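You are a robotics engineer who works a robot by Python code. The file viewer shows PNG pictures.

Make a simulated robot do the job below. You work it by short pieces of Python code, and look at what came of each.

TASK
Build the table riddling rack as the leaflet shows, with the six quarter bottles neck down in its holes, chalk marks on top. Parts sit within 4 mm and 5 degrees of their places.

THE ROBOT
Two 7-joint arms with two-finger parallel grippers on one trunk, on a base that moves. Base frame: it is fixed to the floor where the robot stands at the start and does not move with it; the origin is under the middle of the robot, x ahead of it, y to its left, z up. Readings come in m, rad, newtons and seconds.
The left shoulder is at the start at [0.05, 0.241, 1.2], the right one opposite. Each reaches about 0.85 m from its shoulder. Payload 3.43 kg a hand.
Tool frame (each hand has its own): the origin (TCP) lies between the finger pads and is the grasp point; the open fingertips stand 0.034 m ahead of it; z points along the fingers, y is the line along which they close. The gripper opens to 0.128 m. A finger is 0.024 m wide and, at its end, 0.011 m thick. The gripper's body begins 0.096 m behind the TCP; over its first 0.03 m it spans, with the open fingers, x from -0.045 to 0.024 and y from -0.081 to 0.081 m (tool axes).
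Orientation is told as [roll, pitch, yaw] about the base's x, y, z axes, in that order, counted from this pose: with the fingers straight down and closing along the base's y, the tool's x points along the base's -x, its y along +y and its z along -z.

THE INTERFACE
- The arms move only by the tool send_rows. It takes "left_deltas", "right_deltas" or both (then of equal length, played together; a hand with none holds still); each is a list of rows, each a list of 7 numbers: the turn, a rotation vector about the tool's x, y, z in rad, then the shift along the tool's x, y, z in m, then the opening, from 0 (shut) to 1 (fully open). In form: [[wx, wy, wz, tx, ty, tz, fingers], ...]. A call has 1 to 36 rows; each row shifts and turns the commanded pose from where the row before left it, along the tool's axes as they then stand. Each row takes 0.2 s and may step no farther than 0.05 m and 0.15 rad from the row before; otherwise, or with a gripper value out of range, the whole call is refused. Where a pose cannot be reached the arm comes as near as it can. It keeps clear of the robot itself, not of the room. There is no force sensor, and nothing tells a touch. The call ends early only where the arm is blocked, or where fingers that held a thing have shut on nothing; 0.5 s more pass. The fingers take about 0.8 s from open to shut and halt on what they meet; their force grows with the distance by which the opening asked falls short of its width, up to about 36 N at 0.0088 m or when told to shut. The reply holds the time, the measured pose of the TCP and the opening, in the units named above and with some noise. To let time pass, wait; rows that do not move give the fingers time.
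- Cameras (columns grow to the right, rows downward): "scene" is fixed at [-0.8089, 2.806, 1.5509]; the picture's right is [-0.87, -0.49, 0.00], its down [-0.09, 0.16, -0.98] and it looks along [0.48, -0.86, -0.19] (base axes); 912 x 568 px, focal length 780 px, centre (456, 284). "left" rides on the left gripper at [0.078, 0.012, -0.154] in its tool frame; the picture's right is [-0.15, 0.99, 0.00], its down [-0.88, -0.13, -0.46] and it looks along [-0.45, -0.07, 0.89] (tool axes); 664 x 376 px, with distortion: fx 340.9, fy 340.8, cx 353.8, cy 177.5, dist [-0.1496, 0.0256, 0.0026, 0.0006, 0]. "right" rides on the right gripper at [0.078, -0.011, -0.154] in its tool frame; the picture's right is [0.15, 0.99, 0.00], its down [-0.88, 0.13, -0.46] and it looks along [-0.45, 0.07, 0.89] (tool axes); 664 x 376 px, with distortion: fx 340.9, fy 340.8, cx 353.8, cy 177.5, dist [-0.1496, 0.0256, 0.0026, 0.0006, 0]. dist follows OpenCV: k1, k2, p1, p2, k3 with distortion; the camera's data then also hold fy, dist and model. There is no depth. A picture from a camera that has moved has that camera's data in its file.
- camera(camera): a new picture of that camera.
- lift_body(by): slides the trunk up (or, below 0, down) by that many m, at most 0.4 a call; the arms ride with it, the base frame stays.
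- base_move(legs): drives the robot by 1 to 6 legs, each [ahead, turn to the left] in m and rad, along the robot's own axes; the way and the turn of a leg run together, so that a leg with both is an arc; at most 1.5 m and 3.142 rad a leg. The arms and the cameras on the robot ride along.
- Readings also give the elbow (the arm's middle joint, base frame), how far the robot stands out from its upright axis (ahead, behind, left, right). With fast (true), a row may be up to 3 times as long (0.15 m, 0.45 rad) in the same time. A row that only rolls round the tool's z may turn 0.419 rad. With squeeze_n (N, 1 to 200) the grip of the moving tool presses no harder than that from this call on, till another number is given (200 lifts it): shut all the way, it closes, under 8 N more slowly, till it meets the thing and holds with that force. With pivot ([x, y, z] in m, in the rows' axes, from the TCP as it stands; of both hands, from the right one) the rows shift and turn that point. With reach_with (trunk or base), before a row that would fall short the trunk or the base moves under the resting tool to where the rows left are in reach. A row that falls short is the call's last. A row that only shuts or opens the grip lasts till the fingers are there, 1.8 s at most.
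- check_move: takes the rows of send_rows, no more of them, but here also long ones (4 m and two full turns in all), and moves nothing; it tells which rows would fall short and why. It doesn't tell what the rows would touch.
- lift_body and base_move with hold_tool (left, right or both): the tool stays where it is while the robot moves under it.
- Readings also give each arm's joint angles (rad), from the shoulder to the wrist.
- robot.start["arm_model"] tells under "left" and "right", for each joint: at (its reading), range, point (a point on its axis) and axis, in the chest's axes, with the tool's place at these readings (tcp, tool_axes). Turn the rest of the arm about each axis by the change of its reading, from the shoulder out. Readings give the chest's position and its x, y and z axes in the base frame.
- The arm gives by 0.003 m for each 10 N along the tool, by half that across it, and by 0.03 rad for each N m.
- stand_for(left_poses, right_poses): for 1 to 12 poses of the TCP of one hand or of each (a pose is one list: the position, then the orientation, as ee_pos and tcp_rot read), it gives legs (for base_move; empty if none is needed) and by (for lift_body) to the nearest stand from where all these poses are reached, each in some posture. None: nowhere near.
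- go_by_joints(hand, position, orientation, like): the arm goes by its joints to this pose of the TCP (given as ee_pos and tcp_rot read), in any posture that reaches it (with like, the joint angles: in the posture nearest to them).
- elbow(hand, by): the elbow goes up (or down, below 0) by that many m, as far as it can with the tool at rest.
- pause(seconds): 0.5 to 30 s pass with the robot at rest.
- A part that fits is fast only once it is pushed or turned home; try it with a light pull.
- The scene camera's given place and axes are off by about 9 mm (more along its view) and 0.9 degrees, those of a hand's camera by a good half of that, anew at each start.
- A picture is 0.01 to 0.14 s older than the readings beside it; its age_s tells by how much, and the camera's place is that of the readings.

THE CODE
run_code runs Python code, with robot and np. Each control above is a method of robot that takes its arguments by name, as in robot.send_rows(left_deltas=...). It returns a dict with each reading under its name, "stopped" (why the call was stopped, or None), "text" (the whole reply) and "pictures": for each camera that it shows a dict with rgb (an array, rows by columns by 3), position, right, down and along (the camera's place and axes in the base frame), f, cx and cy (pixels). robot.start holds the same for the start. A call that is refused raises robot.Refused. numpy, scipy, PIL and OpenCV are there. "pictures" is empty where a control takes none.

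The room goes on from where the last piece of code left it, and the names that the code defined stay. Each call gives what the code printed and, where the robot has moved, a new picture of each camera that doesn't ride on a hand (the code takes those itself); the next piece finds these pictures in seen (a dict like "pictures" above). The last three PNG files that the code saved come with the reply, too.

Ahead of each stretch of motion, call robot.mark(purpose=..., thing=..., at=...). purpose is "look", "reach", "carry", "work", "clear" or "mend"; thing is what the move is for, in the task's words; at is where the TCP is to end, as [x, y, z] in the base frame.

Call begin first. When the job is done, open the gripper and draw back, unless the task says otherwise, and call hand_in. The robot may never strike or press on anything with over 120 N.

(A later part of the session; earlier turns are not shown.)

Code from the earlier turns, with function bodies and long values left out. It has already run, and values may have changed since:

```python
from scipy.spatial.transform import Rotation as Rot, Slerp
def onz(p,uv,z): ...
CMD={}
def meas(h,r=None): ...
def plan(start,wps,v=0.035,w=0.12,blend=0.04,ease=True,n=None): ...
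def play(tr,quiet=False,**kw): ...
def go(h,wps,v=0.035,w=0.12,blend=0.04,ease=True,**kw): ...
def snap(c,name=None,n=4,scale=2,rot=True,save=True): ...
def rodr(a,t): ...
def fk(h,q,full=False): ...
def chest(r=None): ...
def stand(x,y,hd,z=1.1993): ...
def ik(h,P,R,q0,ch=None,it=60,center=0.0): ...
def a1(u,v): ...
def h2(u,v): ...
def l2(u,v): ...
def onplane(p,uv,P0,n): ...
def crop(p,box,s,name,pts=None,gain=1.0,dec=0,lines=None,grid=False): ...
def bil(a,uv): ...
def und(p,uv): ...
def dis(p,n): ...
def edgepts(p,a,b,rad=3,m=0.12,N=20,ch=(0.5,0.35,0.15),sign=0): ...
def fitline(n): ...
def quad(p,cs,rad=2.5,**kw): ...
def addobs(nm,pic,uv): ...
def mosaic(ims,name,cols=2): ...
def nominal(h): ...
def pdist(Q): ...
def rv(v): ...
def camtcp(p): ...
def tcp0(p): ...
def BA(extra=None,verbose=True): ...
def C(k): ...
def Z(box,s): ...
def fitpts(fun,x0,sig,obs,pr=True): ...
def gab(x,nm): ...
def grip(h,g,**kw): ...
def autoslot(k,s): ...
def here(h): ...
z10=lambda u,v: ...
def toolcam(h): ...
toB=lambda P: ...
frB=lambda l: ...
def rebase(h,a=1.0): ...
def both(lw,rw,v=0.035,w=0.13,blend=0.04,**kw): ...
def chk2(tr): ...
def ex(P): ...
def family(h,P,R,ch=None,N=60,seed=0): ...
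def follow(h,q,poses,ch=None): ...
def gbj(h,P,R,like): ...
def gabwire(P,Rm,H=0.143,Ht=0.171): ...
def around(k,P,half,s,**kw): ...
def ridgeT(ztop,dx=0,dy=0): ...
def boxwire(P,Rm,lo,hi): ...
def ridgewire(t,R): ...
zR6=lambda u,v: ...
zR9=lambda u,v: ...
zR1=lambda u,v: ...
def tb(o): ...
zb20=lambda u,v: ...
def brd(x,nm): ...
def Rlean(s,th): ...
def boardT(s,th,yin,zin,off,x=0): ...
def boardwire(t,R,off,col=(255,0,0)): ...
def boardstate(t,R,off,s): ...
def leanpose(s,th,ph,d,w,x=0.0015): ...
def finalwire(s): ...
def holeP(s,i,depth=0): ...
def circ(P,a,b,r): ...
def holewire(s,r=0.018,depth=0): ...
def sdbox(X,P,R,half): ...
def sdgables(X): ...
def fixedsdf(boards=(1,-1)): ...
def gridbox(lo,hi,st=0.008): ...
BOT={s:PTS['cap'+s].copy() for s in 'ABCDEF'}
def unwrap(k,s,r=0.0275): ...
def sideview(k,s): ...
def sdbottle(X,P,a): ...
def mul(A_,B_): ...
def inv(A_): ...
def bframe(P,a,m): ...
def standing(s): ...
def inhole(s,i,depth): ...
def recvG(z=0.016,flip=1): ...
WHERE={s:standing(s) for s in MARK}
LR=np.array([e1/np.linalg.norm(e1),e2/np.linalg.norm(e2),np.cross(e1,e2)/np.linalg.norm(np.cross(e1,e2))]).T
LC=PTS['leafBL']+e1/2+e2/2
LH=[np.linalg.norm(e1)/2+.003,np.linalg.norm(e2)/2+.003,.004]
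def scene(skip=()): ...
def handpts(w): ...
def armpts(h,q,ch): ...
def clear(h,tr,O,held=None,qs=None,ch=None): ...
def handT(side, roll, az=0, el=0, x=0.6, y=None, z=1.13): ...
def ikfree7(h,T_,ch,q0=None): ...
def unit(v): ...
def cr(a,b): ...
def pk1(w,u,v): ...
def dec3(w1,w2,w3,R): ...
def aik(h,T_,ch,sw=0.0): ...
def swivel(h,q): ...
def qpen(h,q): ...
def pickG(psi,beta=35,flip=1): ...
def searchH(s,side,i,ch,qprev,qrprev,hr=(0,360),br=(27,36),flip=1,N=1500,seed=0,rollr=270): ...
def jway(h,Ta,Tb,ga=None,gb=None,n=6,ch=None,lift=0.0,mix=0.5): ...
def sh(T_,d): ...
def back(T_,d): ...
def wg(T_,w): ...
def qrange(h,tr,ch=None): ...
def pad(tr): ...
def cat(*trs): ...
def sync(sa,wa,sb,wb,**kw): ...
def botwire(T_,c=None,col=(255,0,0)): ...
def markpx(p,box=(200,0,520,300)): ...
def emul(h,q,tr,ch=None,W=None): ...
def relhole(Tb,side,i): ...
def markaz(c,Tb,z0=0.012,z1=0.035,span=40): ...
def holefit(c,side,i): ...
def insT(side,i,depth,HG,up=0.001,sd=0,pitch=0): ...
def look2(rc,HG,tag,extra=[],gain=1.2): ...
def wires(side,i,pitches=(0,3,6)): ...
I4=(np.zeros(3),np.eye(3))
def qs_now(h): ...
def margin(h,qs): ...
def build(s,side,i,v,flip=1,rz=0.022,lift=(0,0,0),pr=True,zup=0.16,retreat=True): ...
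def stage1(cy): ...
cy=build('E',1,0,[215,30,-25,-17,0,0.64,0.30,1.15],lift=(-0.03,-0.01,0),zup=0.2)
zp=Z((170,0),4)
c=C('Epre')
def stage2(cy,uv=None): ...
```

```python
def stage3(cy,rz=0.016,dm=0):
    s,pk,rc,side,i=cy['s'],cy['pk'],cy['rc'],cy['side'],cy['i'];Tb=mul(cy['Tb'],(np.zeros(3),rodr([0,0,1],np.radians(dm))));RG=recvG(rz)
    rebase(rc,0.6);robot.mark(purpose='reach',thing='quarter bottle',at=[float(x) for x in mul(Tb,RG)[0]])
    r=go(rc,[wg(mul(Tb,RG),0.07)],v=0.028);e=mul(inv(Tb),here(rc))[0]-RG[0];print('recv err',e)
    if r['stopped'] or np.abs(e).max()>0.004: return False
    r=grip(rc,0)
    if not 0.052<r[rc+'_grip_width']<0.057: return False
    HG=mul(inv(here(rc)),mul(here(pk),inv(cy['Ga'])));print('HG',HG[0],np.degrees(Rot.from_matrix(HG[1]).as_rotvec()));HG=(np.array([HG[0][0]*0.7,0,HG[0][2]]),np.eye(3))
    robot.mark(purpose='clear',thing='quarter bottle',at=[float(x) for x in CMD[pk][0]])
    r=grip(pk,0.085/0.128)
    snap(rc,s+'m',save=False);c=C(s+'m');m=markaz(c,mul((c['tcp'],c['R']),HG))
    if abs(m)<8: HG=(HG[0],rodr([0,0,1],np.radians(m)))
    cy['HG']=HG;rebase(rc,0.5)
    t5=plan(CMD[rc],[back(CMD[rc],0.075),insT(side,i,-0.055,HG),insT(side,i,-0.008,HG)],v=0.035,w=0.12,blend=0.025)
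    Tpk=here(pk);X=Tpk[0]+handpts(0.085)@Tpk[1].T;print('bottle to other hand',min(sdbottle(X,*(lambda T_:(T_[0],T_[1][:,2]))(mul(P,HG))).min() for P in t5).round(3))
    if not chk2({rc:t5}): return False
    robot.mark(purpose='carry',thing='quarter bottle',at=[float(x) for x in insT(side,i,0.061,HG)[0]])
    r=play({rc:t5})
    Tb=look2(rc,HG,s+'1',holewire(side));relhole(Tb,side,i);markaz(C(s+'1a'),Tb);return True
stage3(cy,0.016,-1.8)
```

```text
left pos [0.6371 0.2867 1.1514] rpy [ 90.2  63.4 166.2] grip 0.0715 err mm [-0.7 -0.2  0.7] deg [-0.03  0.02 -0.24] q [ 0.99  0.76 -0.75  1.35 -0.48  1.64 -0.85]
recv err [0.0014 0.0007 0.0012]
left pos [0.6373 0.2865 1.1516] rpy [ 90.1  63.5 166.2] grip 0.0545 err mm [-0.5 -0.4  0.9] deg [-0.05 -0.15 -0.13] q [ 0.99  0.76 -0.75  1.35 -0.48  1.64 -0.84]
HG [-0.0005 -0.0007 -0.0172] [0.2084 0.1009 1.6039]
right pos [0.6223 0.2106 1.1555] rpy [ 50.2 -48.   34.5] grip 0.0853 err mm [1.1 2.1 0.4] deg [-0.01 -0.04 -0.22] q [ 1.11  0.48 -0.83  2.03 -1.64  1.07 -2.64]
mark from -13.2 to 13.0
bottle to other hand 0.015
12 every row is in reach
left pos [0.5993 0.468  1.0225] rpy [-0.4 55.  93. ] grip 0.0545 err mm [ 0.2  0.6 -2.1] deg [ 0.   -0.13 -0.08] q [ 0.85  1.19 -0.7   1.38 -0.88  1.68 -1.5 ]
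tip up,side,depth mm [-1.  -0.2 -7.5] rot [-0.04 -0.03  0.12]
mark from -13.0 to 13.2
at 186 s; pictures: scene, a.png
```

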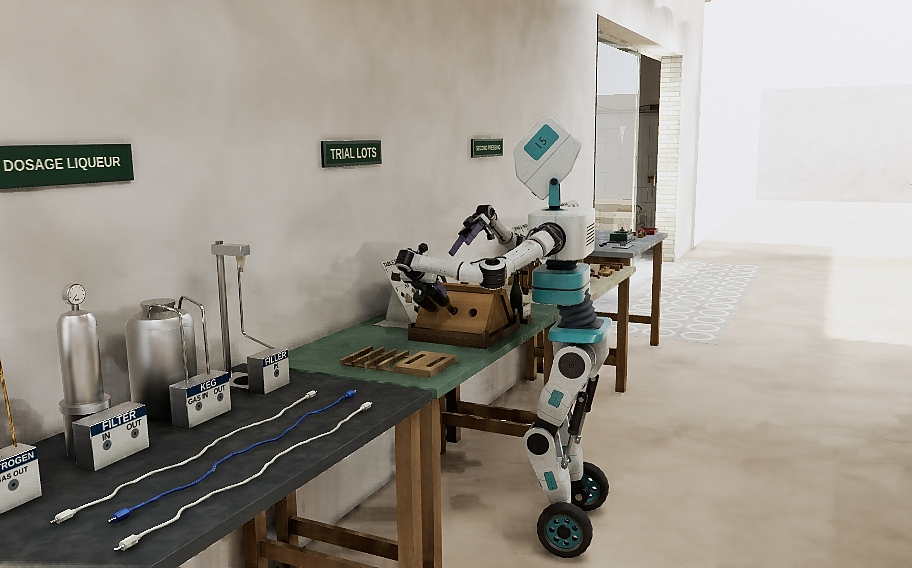

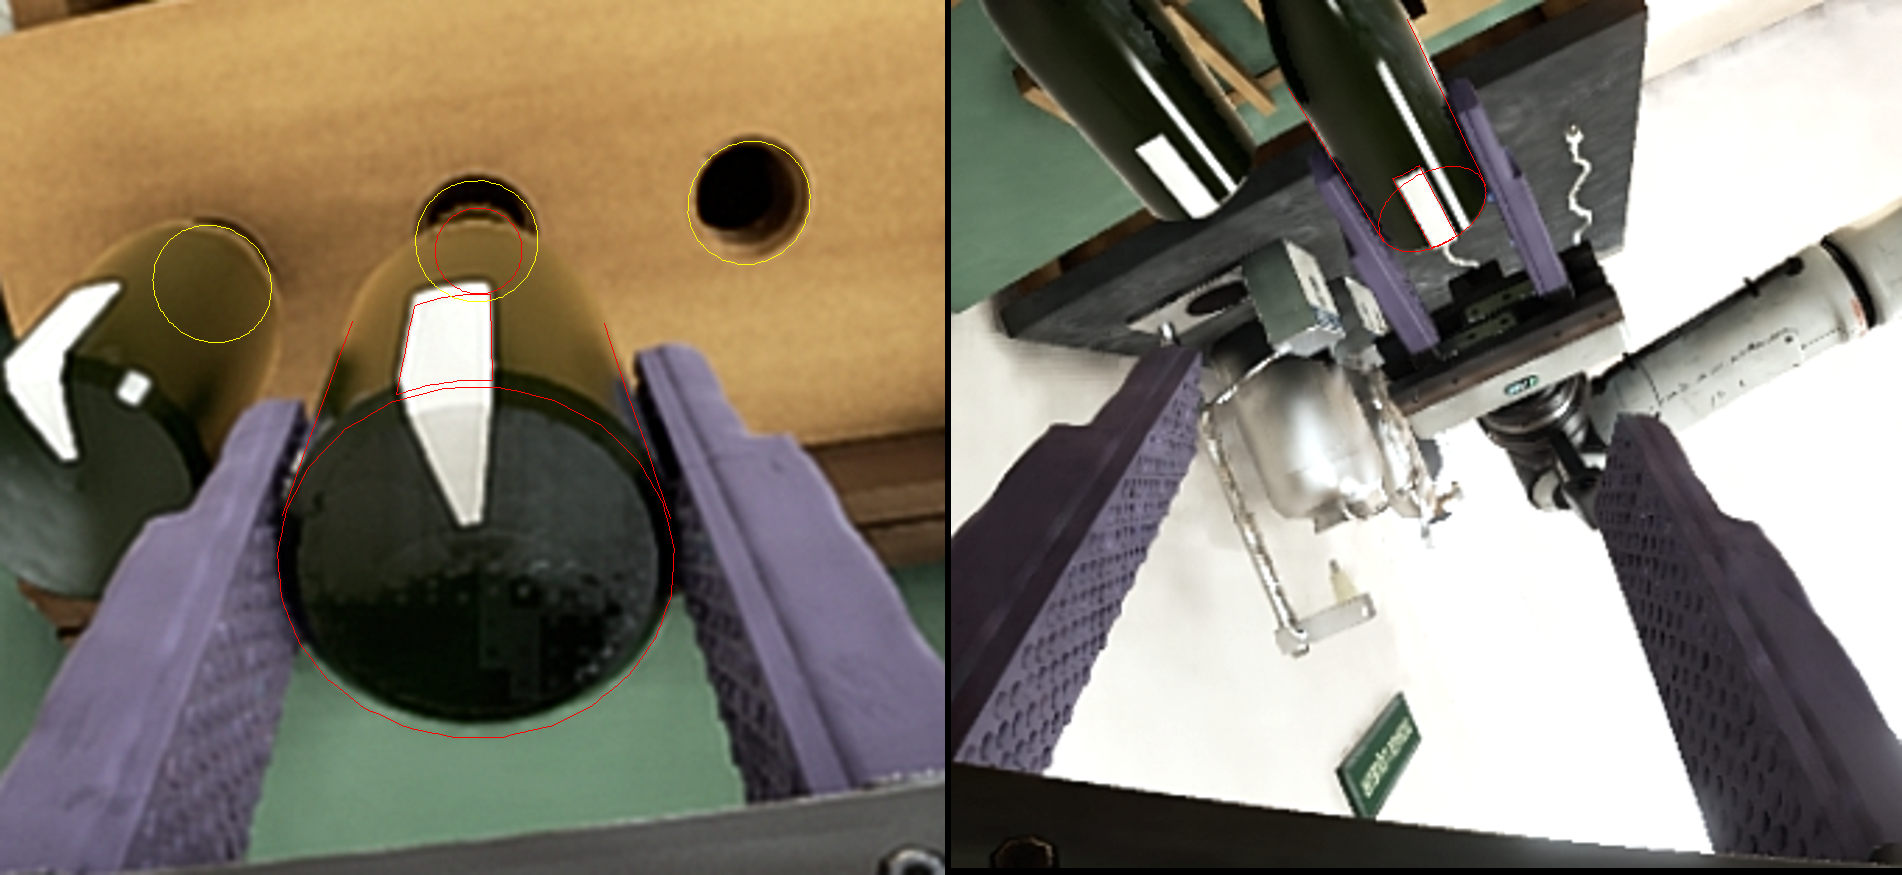

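```python
def stage4(cy,up,sd,push=0.066):
    s,rc,side,i,HG=cy['s'],cy['rc'],cy['side'],cy['i'],cy['HG']
    r=go(rc,[insT(side,i,-0.002,HG,up,sd),insT(side,i,0.012,HG,up,sd)],v=0.008,blend=0.002,quiet=True)
    tip=relhole(mul(here(rc),HG),side,i)
    if tip[2]<0.008: look2(rc,HG,s+'2',holewire(side));return False
    robot.mark(purpose='work',thing='quarter bottle',at=[float(x) for x in insT(side,i,0.061,HG)[0]])
    tr=plan(CMD[rc],[insT(side,i,0.055,HG,up,sd)],v=0.009,ease=False);tr+=plan(tr[-1],[insT(side,i,push,HG,up-0.0005,sd)],v=0.004,ease=False)
    r=play({rc:tr});tip=relhole(mul(here(rc),HG),side,i);cy['up'],cy['sd'],cy['push']=up,sd,push
    look2(rc,HG,s+'2',holewire(side));return True
stage4(cy,0.0018,0)
```

```text
tip up,side,depth mm [ 1.3  0.4 10.9] rot [-0.13  0.02  0.15]
left pos [0.6017 0.4098 0.9859] rpy [-0.6 54.7 93. ] grip 0.0545 err mm [-1.1  3.1  3.5] deg [ 0.35 -0.21  0.06] q [ 0.76  1.18 -0.76  1.56 -0.9   1.48 -1.46]
tip up,side,depth mm [ 0.7  0.3 60.7] rot [ 0.2  -0.36  0.12]
at 190 s; pictures: scene, a.png
```

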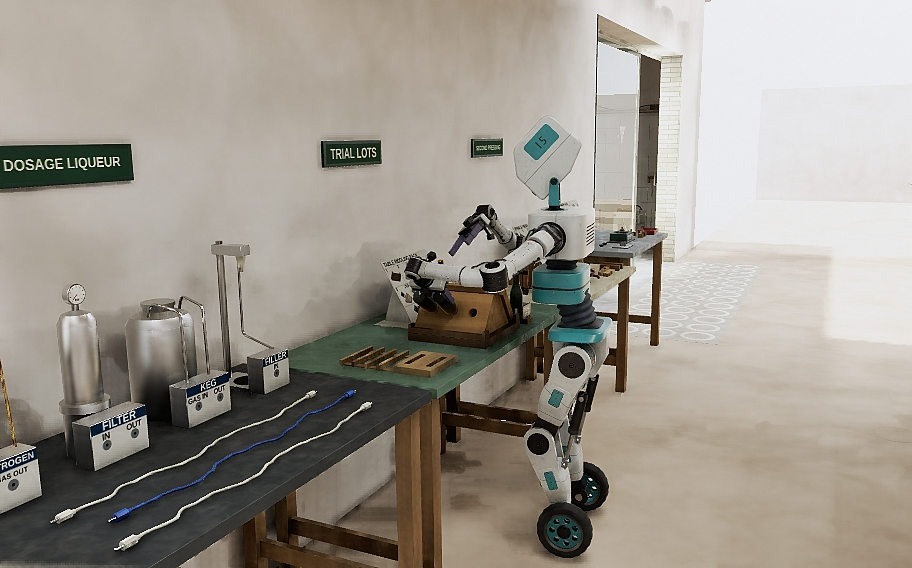

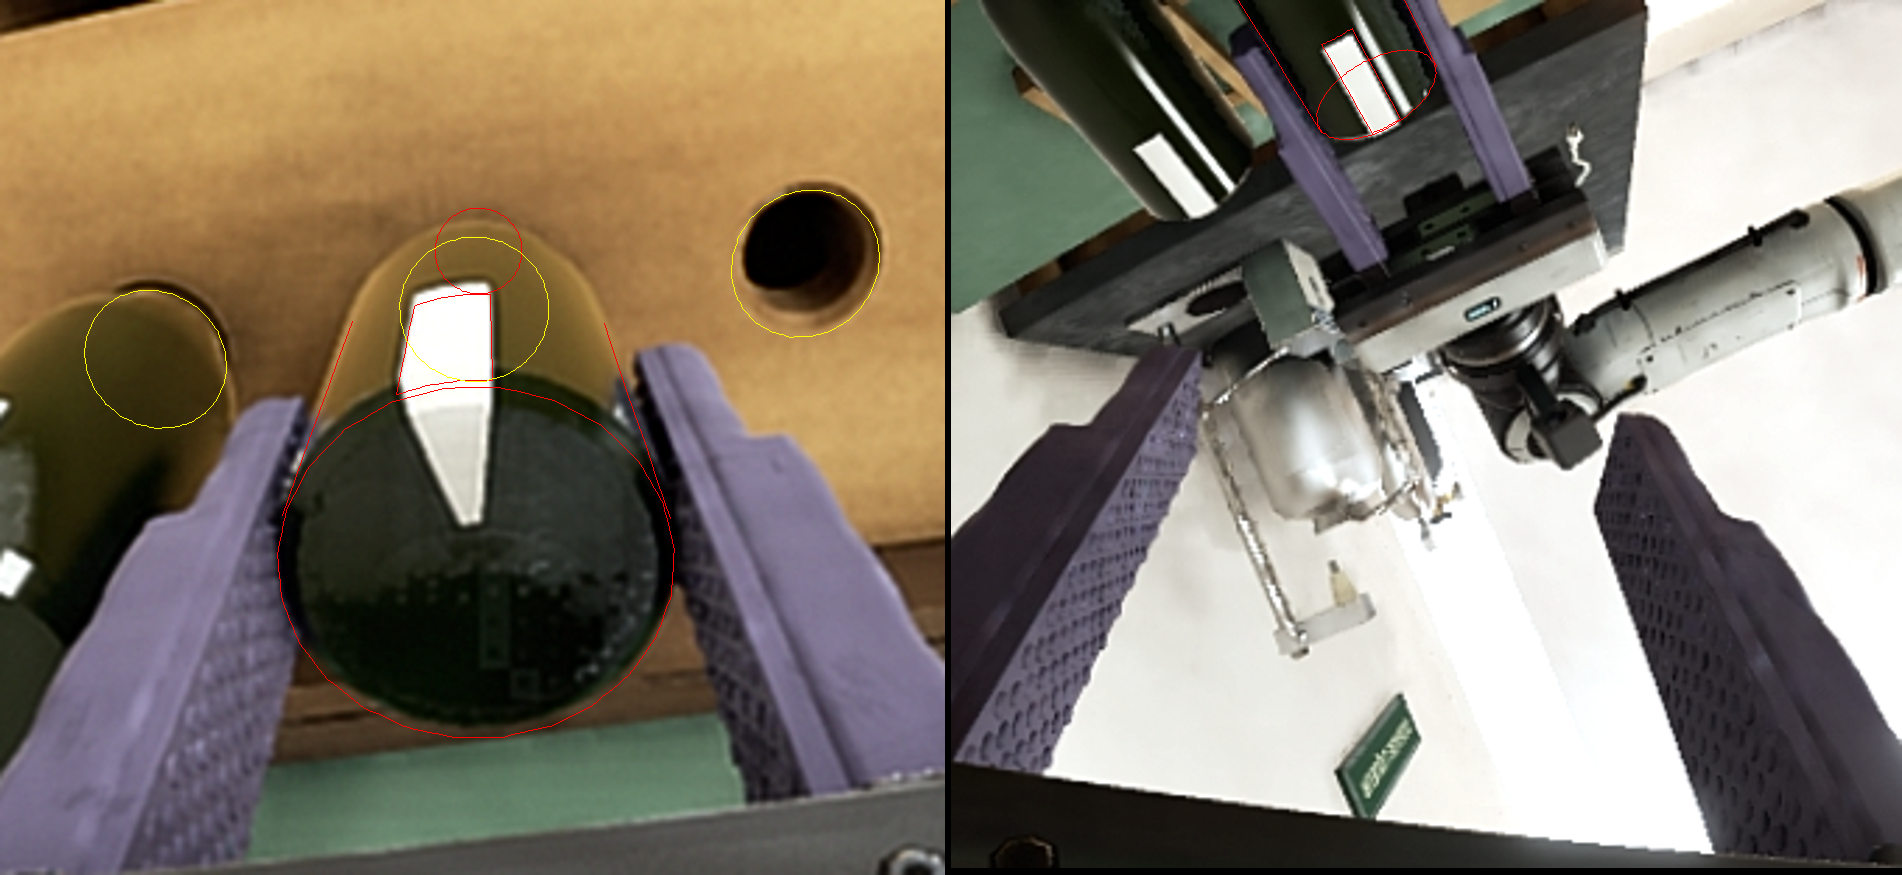

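```python
def stage5(cy):
    s,rc,side,i,HG=cy['s'],cy['rc'],cy['side'],cy['i'],cy['HG']
    r=go(rc,[insT(side,i,cy['push']-0.001,HG,cy['up']-0.0005,cy['sd'],2.0)],v=0.003,ease=False,quiet=True)
    robot.mark(purpose='clear',thing='quarter bottle',at=[float(x) for x in insT(side,i,-0.02,HG)[0]])
    r=grip(rc,0.063/0.128);WHERE[s]=insT(side,i,0.061,I4,0.0005,0,2.7)
    snap(rc,s+'5',save=False);c=C(s+'5');crop(c,(150,20,560,290),3,'a.png',lines=wires(side,i,(0,2.7)),gain=1.3,dec=10 if rc=='left' else 0);markaz(c,WHERE[s])
stage5(cy)
_scene0=scene
def scene(skip=()):
    O=_scene0(skip);O['leaflet']=lambda X:sdbox(X,LC-LR[:,2]*np.sign(LR[2,2])*0.08,LR,[LH[0],LH[1],0.084]);return O
BOT['F'][:2]=[0.9976,-0.2555];WHERE['F']=standing('F')
qL,qR=qs_now('left'),qs_now('right')
v1=searchH('F',1,-1,chest(),qR,qL,hr=(170,225),rollr=60)
for v in ([205,35,0,-15,5,0.60,0.32,1.17],[195,35,0,-15,5,0.60,0.32,1.17],[205,35,20,-20,8,0.58,0.32,1.18]):
    print(v);cy=build('F',1,-1,v,lift=(-0.09,-0.03,0),zup=0.2)
```

```text
left pos [0.6015 0.4102 0.9803] rpy [ 0.1 57.1 93.4] grip 0.0627 err mm [-1.1  0.   1.2] deg [-0.13  0.16 -0.05] q [ 0.74  1.17 -0.76  1.53 -0.87  1.48 -1.5 ]
mark from -10.8 to 15.0
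F flip 1 8.71 [212.89  33.9   -7.06 -16.08  28.15   0.55   0.36   1.18]
   pen 0.0 [ 1.3  0.8 -1.5  0.6 -1.3  0.9 -0.7] [ 1.8  0.3 -1.4  1.7 -0.8  0.9 -2.1] [ 1.   1.2 -1.3  1.7  0.3  1.6 -1.6] [ 0.2  1.5 -0.3  1.7 -0.7  1.6 -1.6]
[205, 35, 0, -15, 5, 0.6, 0.32, 1.17]
rows 28 6 29 10 13
 pk margin [1.73 0.66 1.75 0.47 0.9  0.57 0.4 ] minq6 1.05 at pick [ 1.03  0.71 -0.69  0.79 -1.95  1.05 -0.44] at hand [ 0.95  0.26 -0.63  1.85 -1.37  1.22 -2.31]
 rc margin [1.67 1.02 1.82 0.67 2.   0.19 1.36] [ 0.52  1.5  -0.73  1.84 -0.7   1.29 -1.6 ]
 reach {'hand': (0.027, 'leaflet', 33), 'arm': (0.062, 'bottleC', 33)} {'hand': (0.009, 'own', 33)}
 carry {'hand': (0.033, 'leaflet', 0), 'held': (0.027, 'leaflet', 3), 'arm': (0.001, 'bottleB', 26)}
 recv {'hand': (0.043, 'bottleA', 0), 'arm': (0.127, 'bottleE', 10)}
 ins {'hand': (0.009, 'bottleE', 12), 'held': (0.019, 'gables', 12), 'arm': (0.133, 'bottleE', 0)}
[195, 35, 0, -15, 5, 0.6, 0.32, 1.17]
rows 30 6 29 10 13
 pk margin [1.77 0.62 1.75 0.47 0.74 0.52 0.4 ] minq6 1.04 at pick [ 0.98  0.72 -0.68  0.92 -2.12  1.04 -0.13] at hand [ 0.85  0.22 -0.58  1.84 -1.35  1.21 -2.24]
 rc margin [1.67 1.02 1.82 0.67 2.   0.19 1.36] [ 0.52  1.5  -0.73  1.84 -0.7   1.29 -1.6 ]
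 reach {'hand': (0.027, 'leaflet', 32), 'arm': (0.054, 'bottleC', 35)} {'hand': (0.009, 'own', 35)}
 carry {'hand': (0.033, 'leaflet', 1), 'held': (0.028, 'leaflet', 3), 'arm': (-0.023, 'bottleB', 26)}
 recv {'hand': (0.043, 'bottleA', 0), 'arm': (0.127, 'bottleE', 10)}
 ins {'hand': (0.009, 'bottleE', 12), 'held': (0.019, 'gables', 12), 'arm': (0.133, 'bottleE', 0)}
[205, 35, 20, -20, 8, 0.58, 0.32, 1.18]
rows 28 6 30 12 15
 pk margin [1.73 0.71 1.75 0.47 0.9  0.59 0.4 ] minq6 1.05 at pick [ 1.03  0.71 -0.69  0.79 -1.95  1.05 -0.44] at hand [ 1.19  0.31 -0.77  2.   -1.53  1.23 -2.16]
 rc margin [1.65 1.02 1.82 0.67 2.   0.13 1.36] [ 0.5   1.5  -0.71  1.84 -0.71  1.3  -1.6 ]
 reach {'hand': (0.027, 'leaflet', 33), 'arm': (0.062, 'bottleC', 33)} {'hand': (0.009, 'own', 33)}
 carry {'hand': (0.033, 'leaflet', 0), 'held': (0.029, 'leaflet', 3), 'arm': (0.07, 'bottleB', 27)}
 recv {'hand': (0.033, 'bottleE', 0), 'arm': (0.121, 'bottleE', 12)}
 ins {'hand': (0.009, 'bottleE', 14), 'held': (0.019, 'gables', 13), 'arm': (0.126, 'bottleE', 0)}
at 192 s; pictures: scene, a.png
```

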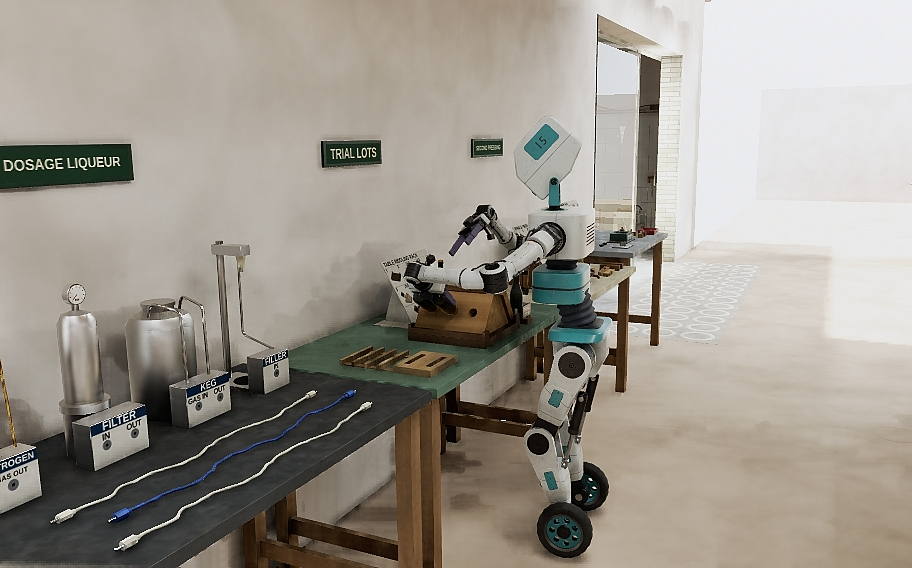

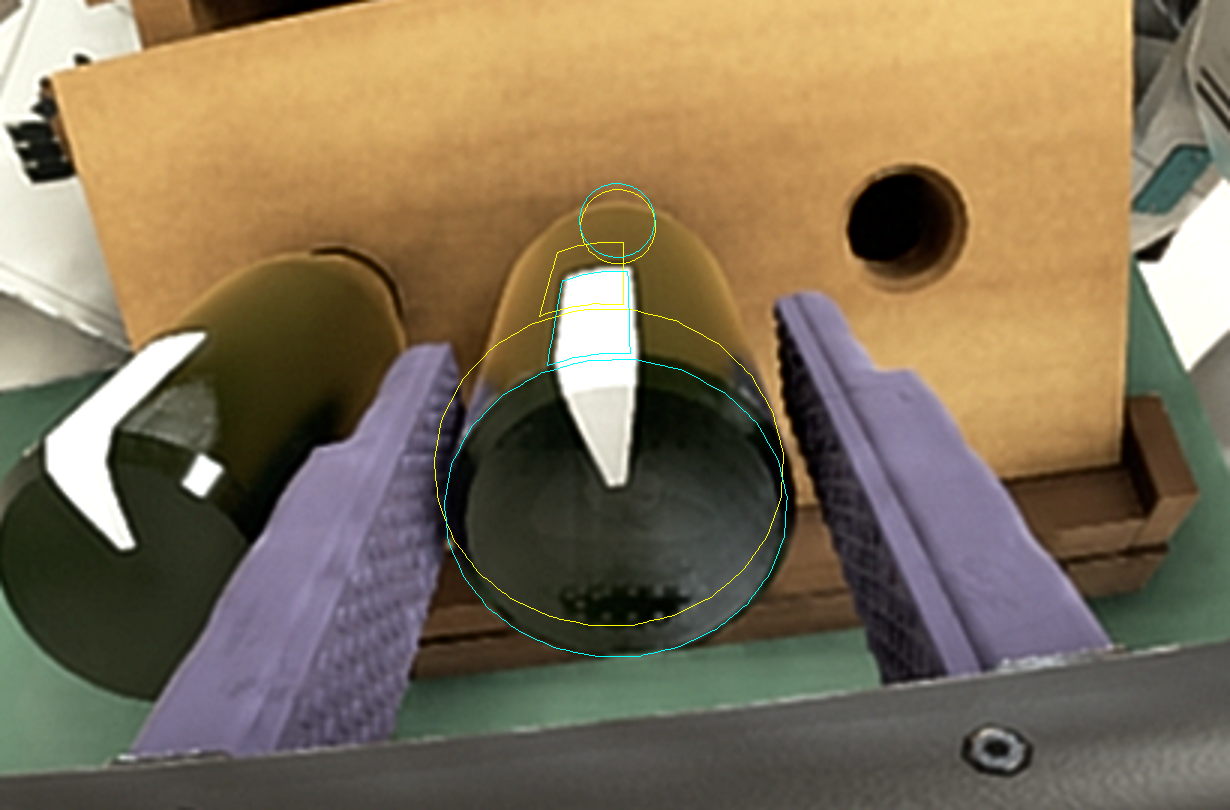

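```python
rebase('left',0.5);rebase('right',0.6)
cy=build('F',1,-1,[208,35,22,-20,10,0.585,0.32,1.185],lift=(-0.09,-0.045,0),zup=0.2)
stage1(cy)
```

```text
rows 28 6 30 12 15
 pk margin [1.69 0.68 1.75 0.48 0.94 0.57 0.4 ] minq6 1.06 at pick [ 1.05  0.7  -0.7   0.74 -1.91  1.06 -0.54] at hand [ 1.27  0.28 -0.78  1.96 -1.53  1.3  -2.18]
 rc margin [1.65 1.02 1.82 0.67 2.   0.13 1.35] [ 0.49  1.5  -0.7   1.84 -0.71  1.3  -1.6 ]
 reach {'hand': (0.027, 'leaflet', 33), 'arm': (0.065, 'bottleC', 33)} {'hand': (0.009, 'own', 33)}
 carry {'hand': (0.036, 'leaflet', 0), 'held': (0.037, 'leaflet', 3), 'arm': (0.088, 'bottleB', 27)}
 recv {'hand': (0.035, 'bottleE', 0), 'arm': (0.117, 'bottleE', 12)}
 ins {'hand': (0.009, 'bottleE', 14), 'held': (0.019, 'gables', 13), 'arm': (0.122, 'bottleE', 0)}
69 every row is in reach
right pos [ 0.9684 -0.2711  0.9941] rpy [   0.1   35.2 -151.7] grip 0.0853 err mm [2.2 1.1 0.3] deg [ 0.03 -0.25  0.21] q [ 1.13  0.86 -0.71  0.99 -1.88  1.25 -0.39]
left pos [0.6011 0.38   1.1758] rpy [-115.1   65.8  -40. ] grip 0.0838 err mm [-1.5  0.5  1.7] deg [-0.04 -0.11 -0.36] q [ 0.89  0.84 -0.58  1.22 -0.31  1.89 -1.65]
[0.5547, -0.3522, 1.1246]
at 198 s; pictures: scene, a.png
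```

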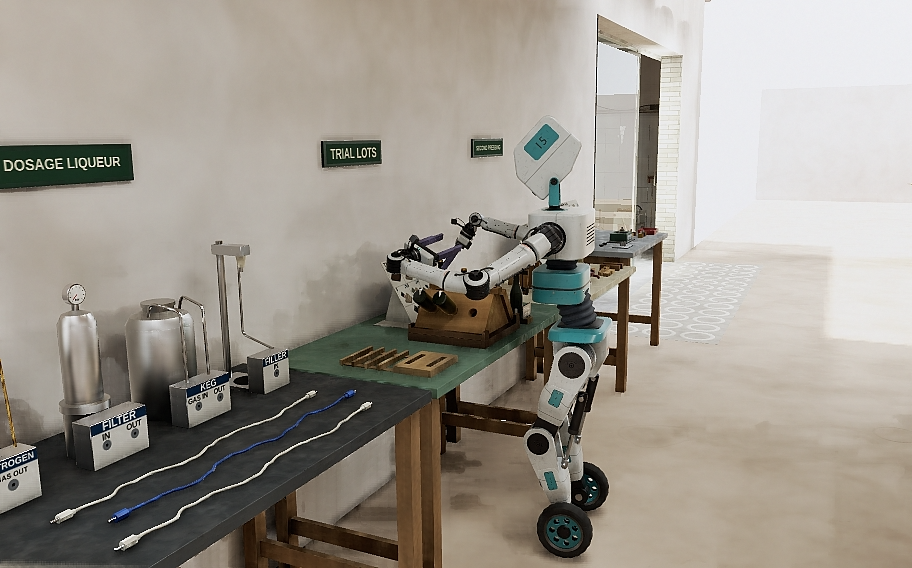

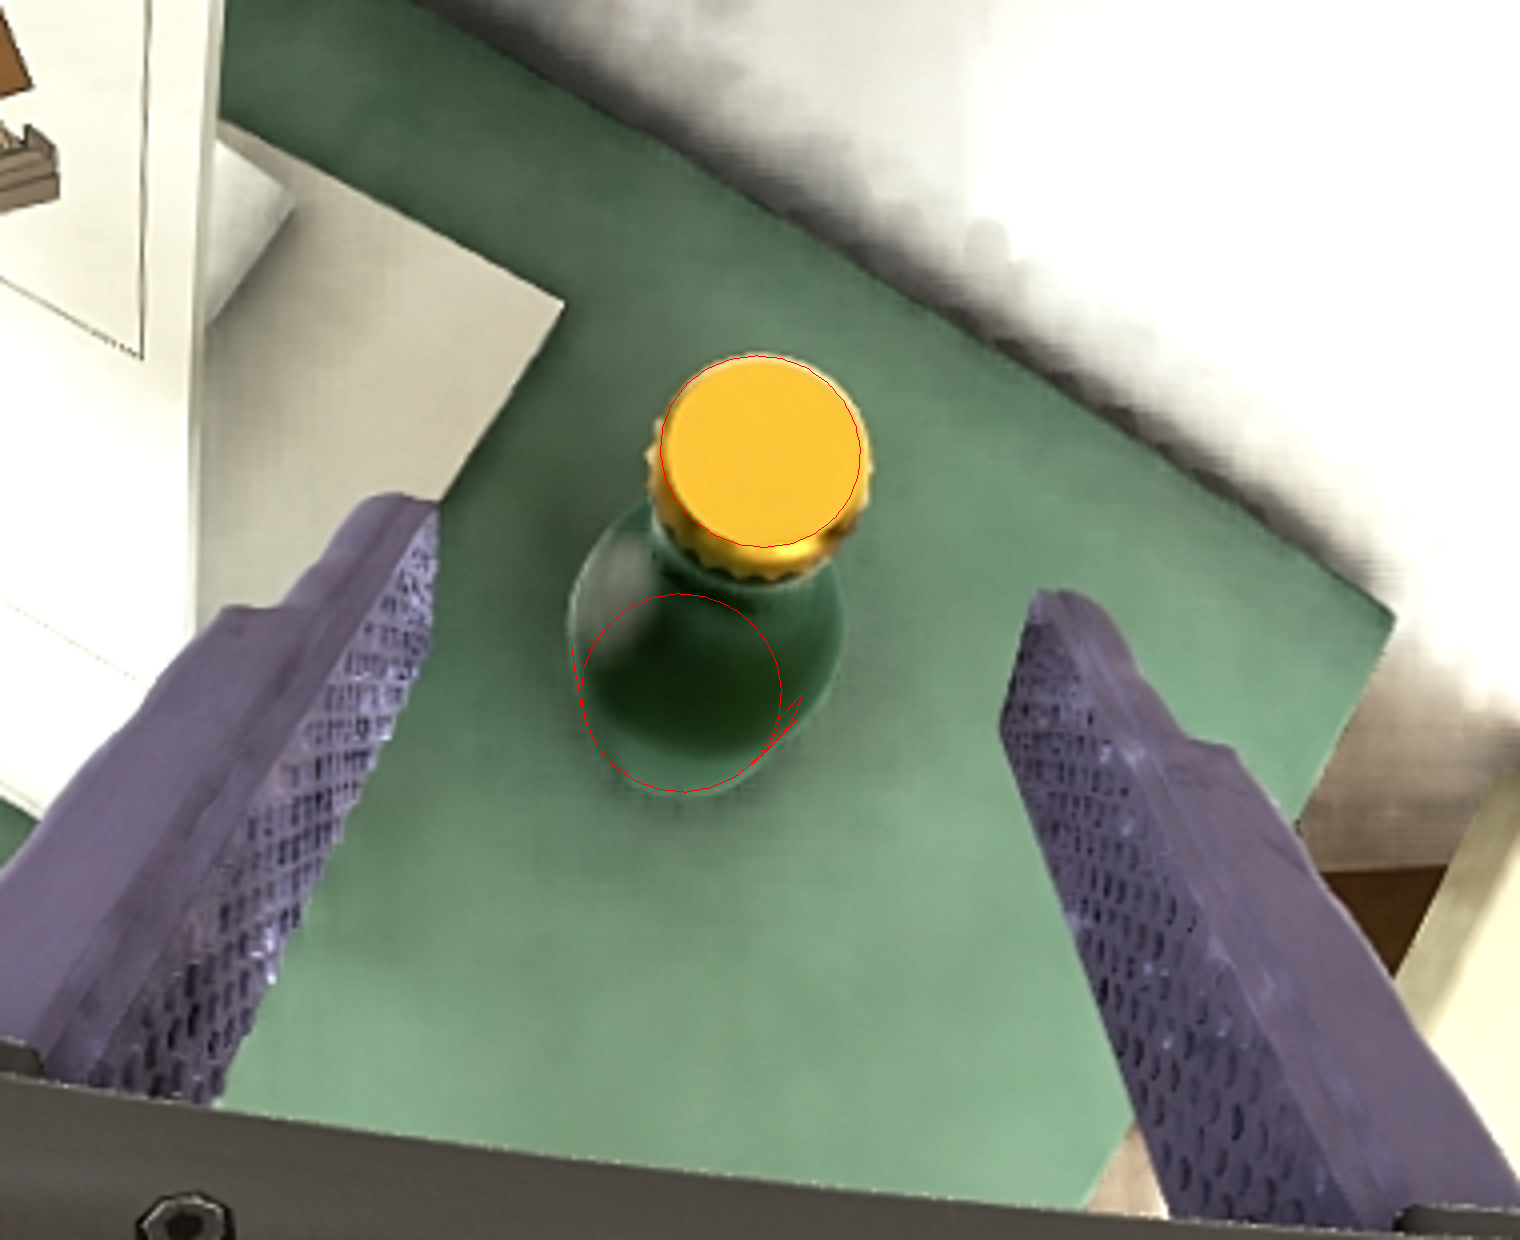

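```python
import inspect
print(stage2(cy,(761,451)))
```

```text
[ 0.9975 -0.2556  0.9995]
right pos [ 0.9901 -0.256   0.8928] rpy [   0.2   34.9 -151.9] grip 0.0723 err mm [-1.3  2.8 -0. ] deg [-0.17  0.03  0.01] q [ 1.06  0.71 -0.74  0.74 -1.88  1.04 -0.53]
right pos [ 0.9897 -0.256   0.8925] rpy [  -0.2   35.  -152.1] grip 0.0546 err mm [-1.7  2.8 -0.3] deg [0.13 0.06 0.04] q [ 1.06  0.71 -0.74  0.74 -1.88  1.04 -0.53]
grasp offset [ 0.0002 -0.0005 -0.0004]
30 every row is in reach
right pos [0.5649 0.2345 1.2069] rpy [ 54.8 -25.8  30.8] grip 0.0546 err mm [0.8 2.8 1.2] deg [-0.    0.32  0.06] q [ 1.28  0.29 -0.79  1.94 -1.51  1.29 -2.19]
[0.6222, -0.1853, 1.1287]
mark from -18.8 to 8.5
True
at 208 s; pictures: scene, a.png
```

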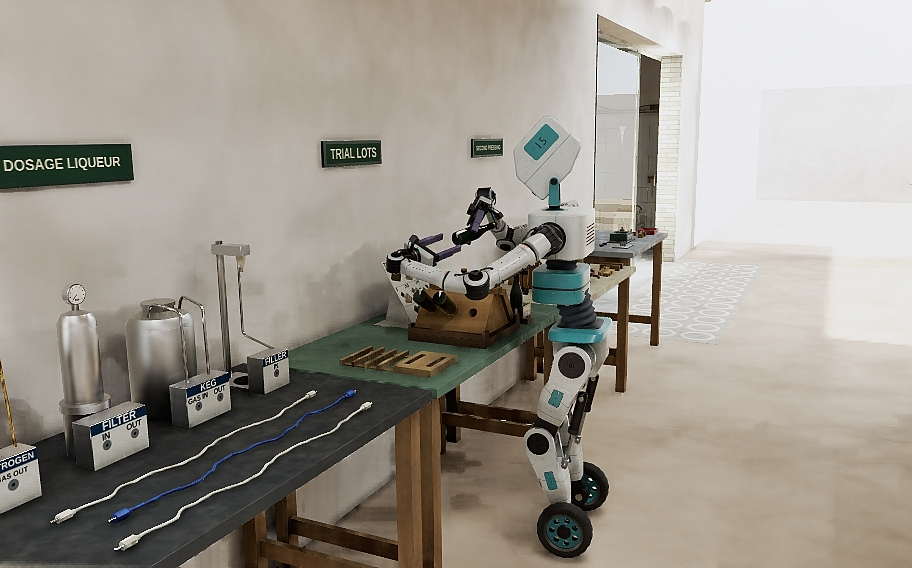

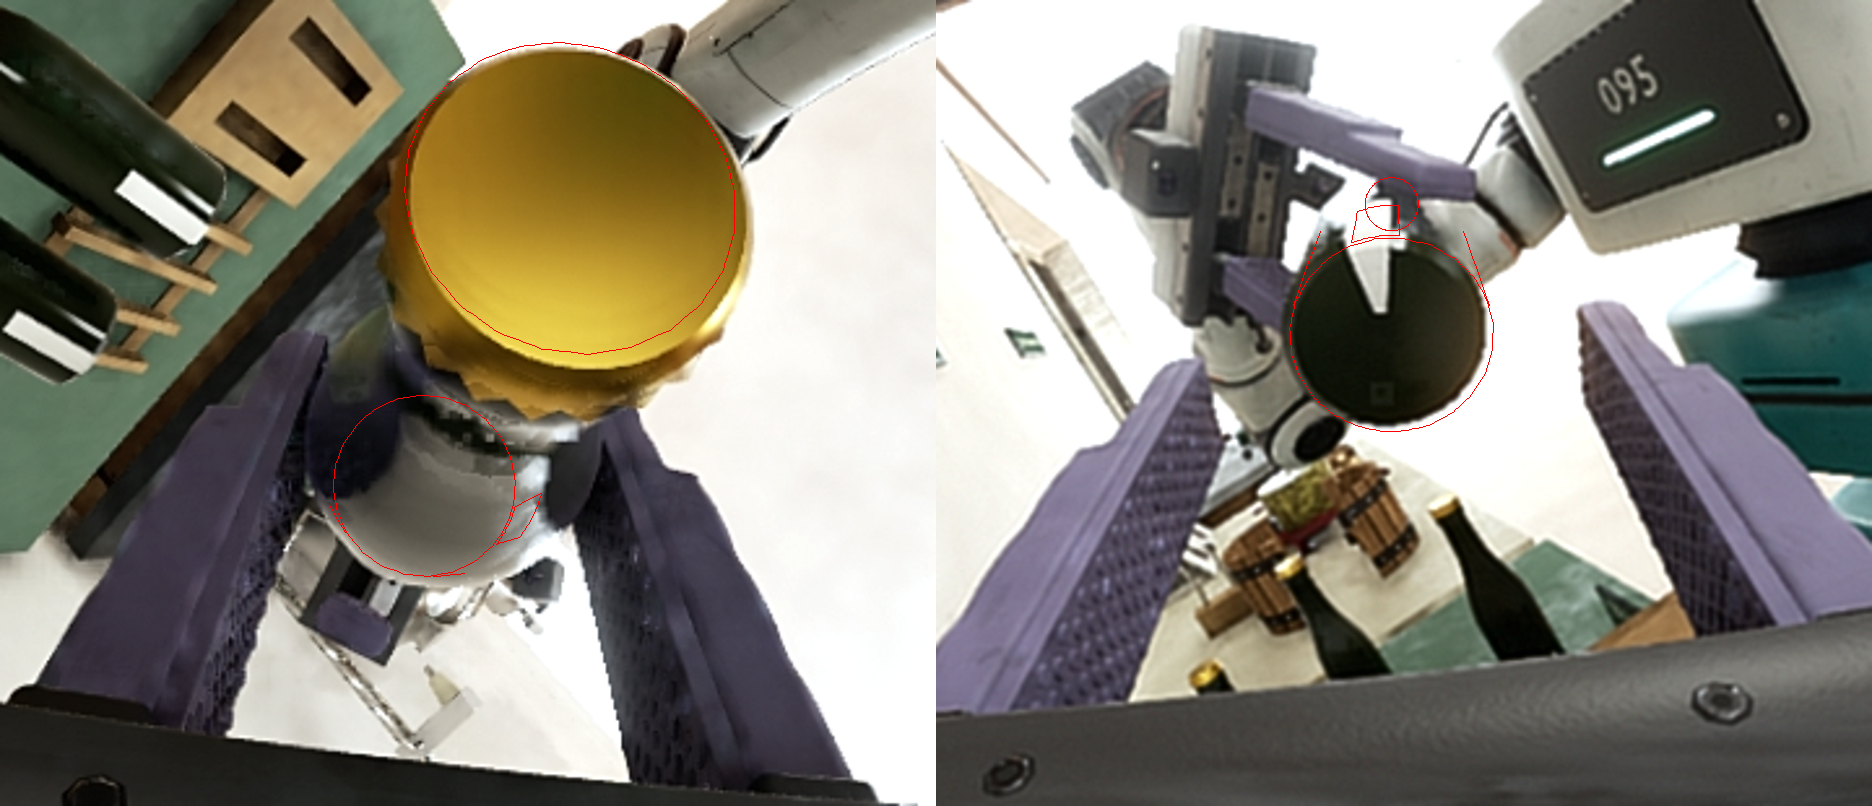

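```python
cl=C('Fh2');Tb=mul(cy['Tb'],(np.zeros(3),rodr([0,0,1],np.radians(-4))))
crop(cl,(300,60,410,180),8,'a.png',lines=botwire(Tb,cl),gain=1.2,dec=10)
```

```text
at 208 s; pictures: a.png
```

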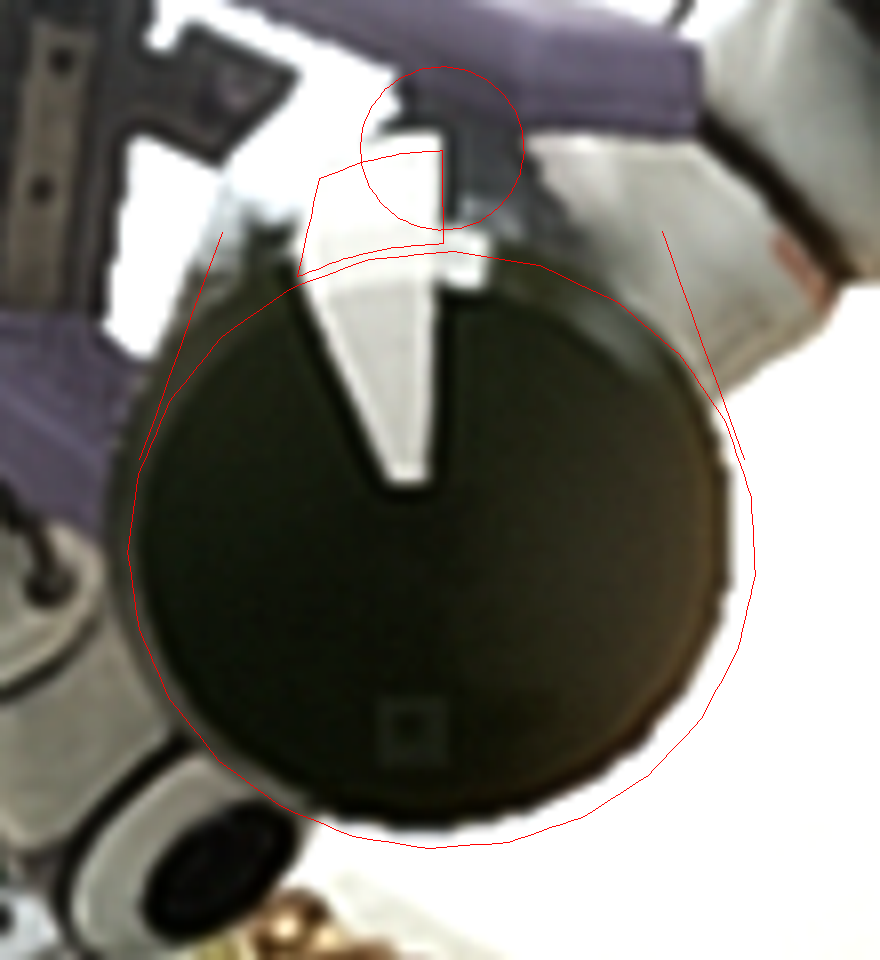

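```python
print(stage3(cy,0.016,-2.5))
```

```text
left pos [0.5818 0.3088 1.1889] rpy [-118.7   68.2  -43.4] grip 0.0717 err mm [1.3 2.  0.1] deg [-0.26 -0.09 -0.07] q [ 0.8   0.86 -0.57  1.54 -0.31  1.62 -1.58]
recv err [ 0.0001 -0.001  -0.0017]
left pos [0.582  0.3087 1.1892] rpy [-119.1   68.4  -43.3] grip 0.0548 err mm [1.5 1.9 0.4] deg [-0.23  0.12  0.42] q [ 0.8   0.86 -0.57  1.54 -0.31  1.61 -1.58]
HG [-0.0008  0.003  -0.015 ] [-0.0696 -0.2091  2.3996]
right pos [0.5666 0.2331 1.2061] rpy [ 54.8 -26.2  30.6] grip 0.0855 err mm [2.5 1.4 0.4] deg [ 0.22  0.05 -0.09] q [ 1.28  0.29 -0.79  1.95 -1.52  1.28 -2.19]
mark from -12.0 to 14.8
bottle to other hand 0.013
13 every row is in reach
left pos [0.5213 0.4622 1.0258] rpy [ 2.  54.8 95.6] grip 0.0548 err mm [ 2.1 -2.1 -0.3] deg [ 0.14  0.04 -0.34] q [ 0.56  1.53 -0.64  1.67 -0.65  1.51 -1.61]
tip up,side,depth mm [ 1.3 -1.5 -5.9] rot [-0.22 -0.12  0.15]
mark from -13.2 to 13.5
True
at 215 s; pictures: scene, a.png
```

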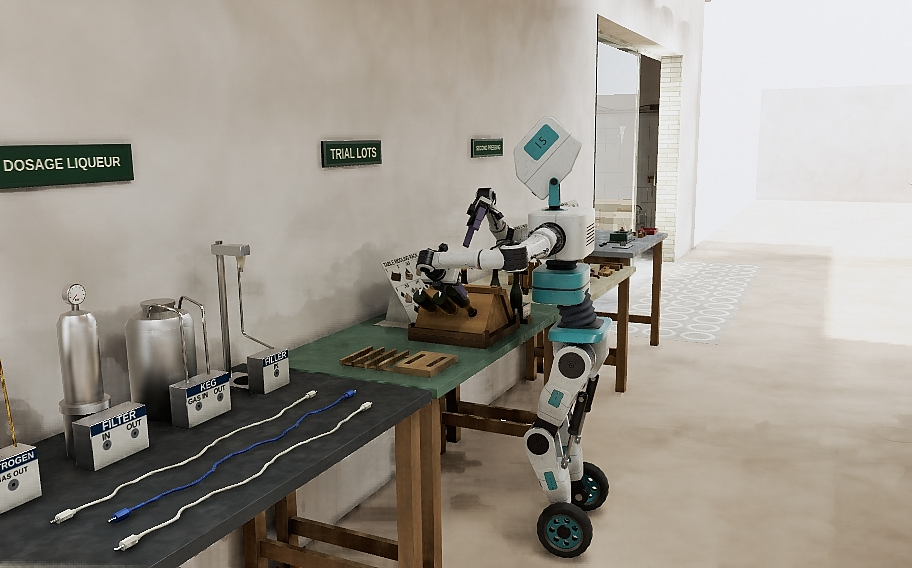

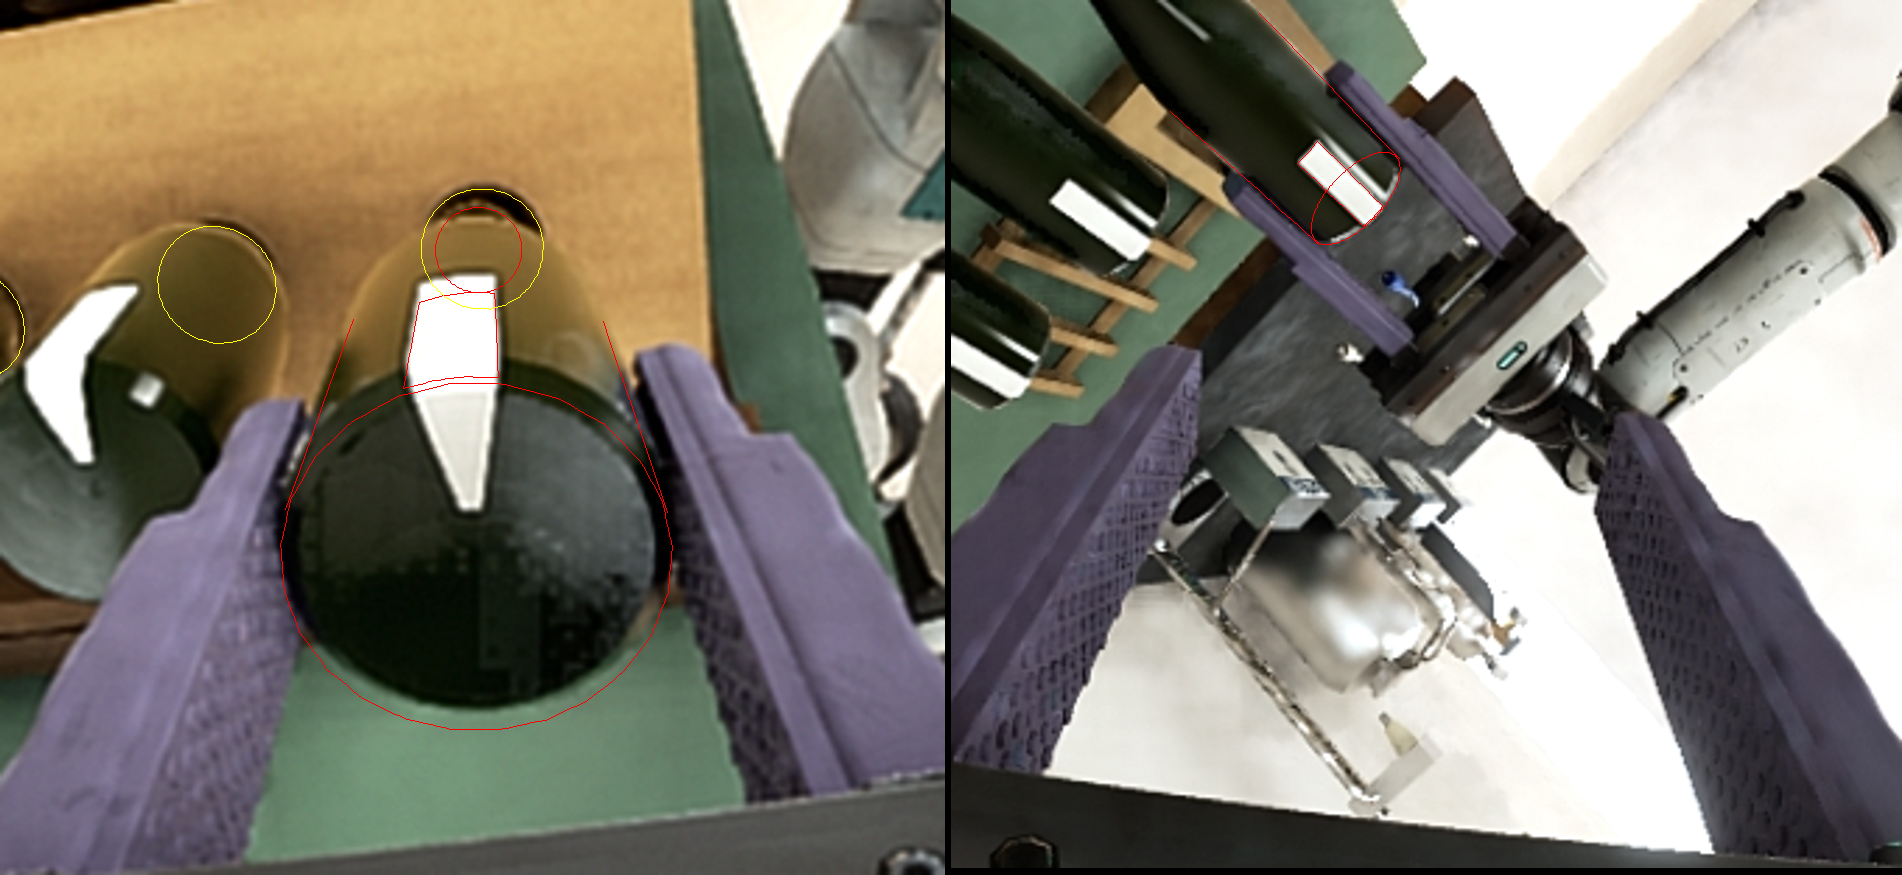

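```python
HG=cy['HG'];print(HG[0])
ims=[]
for k in('A1a','E1a','F1a'):
    try:
        a=C(k)
    except Exception as e:
        print(k,e);continue
    Tb=mul((a['tcp'],a['R']),HG);relhole(Tb,1,{'A':1,'E':0,'F':-1}[k[0]])
    ims.append(crop(a,(290,60,420,240),5,None,lines=botwire(Tb,a)+holewire(1),gain=1.2,dec=10))
mosaic(ims,'a.png')
```

```text
[-0.0006  0.     -0.015 ]
tip up,side,depth mm [-3.2 -1.3 -4. ] rot [ 0.22 -0.39  1.21]
tip up,side,depth mm [-1.3 -0.2 -5.2] rot [-0.04 -0.03  1.62]
tip up,side,depth mm [ 1.3 -1.5 -5.9] rot [-0.22 -0.12  0.15]
at 215 s; pictures: a.png
```

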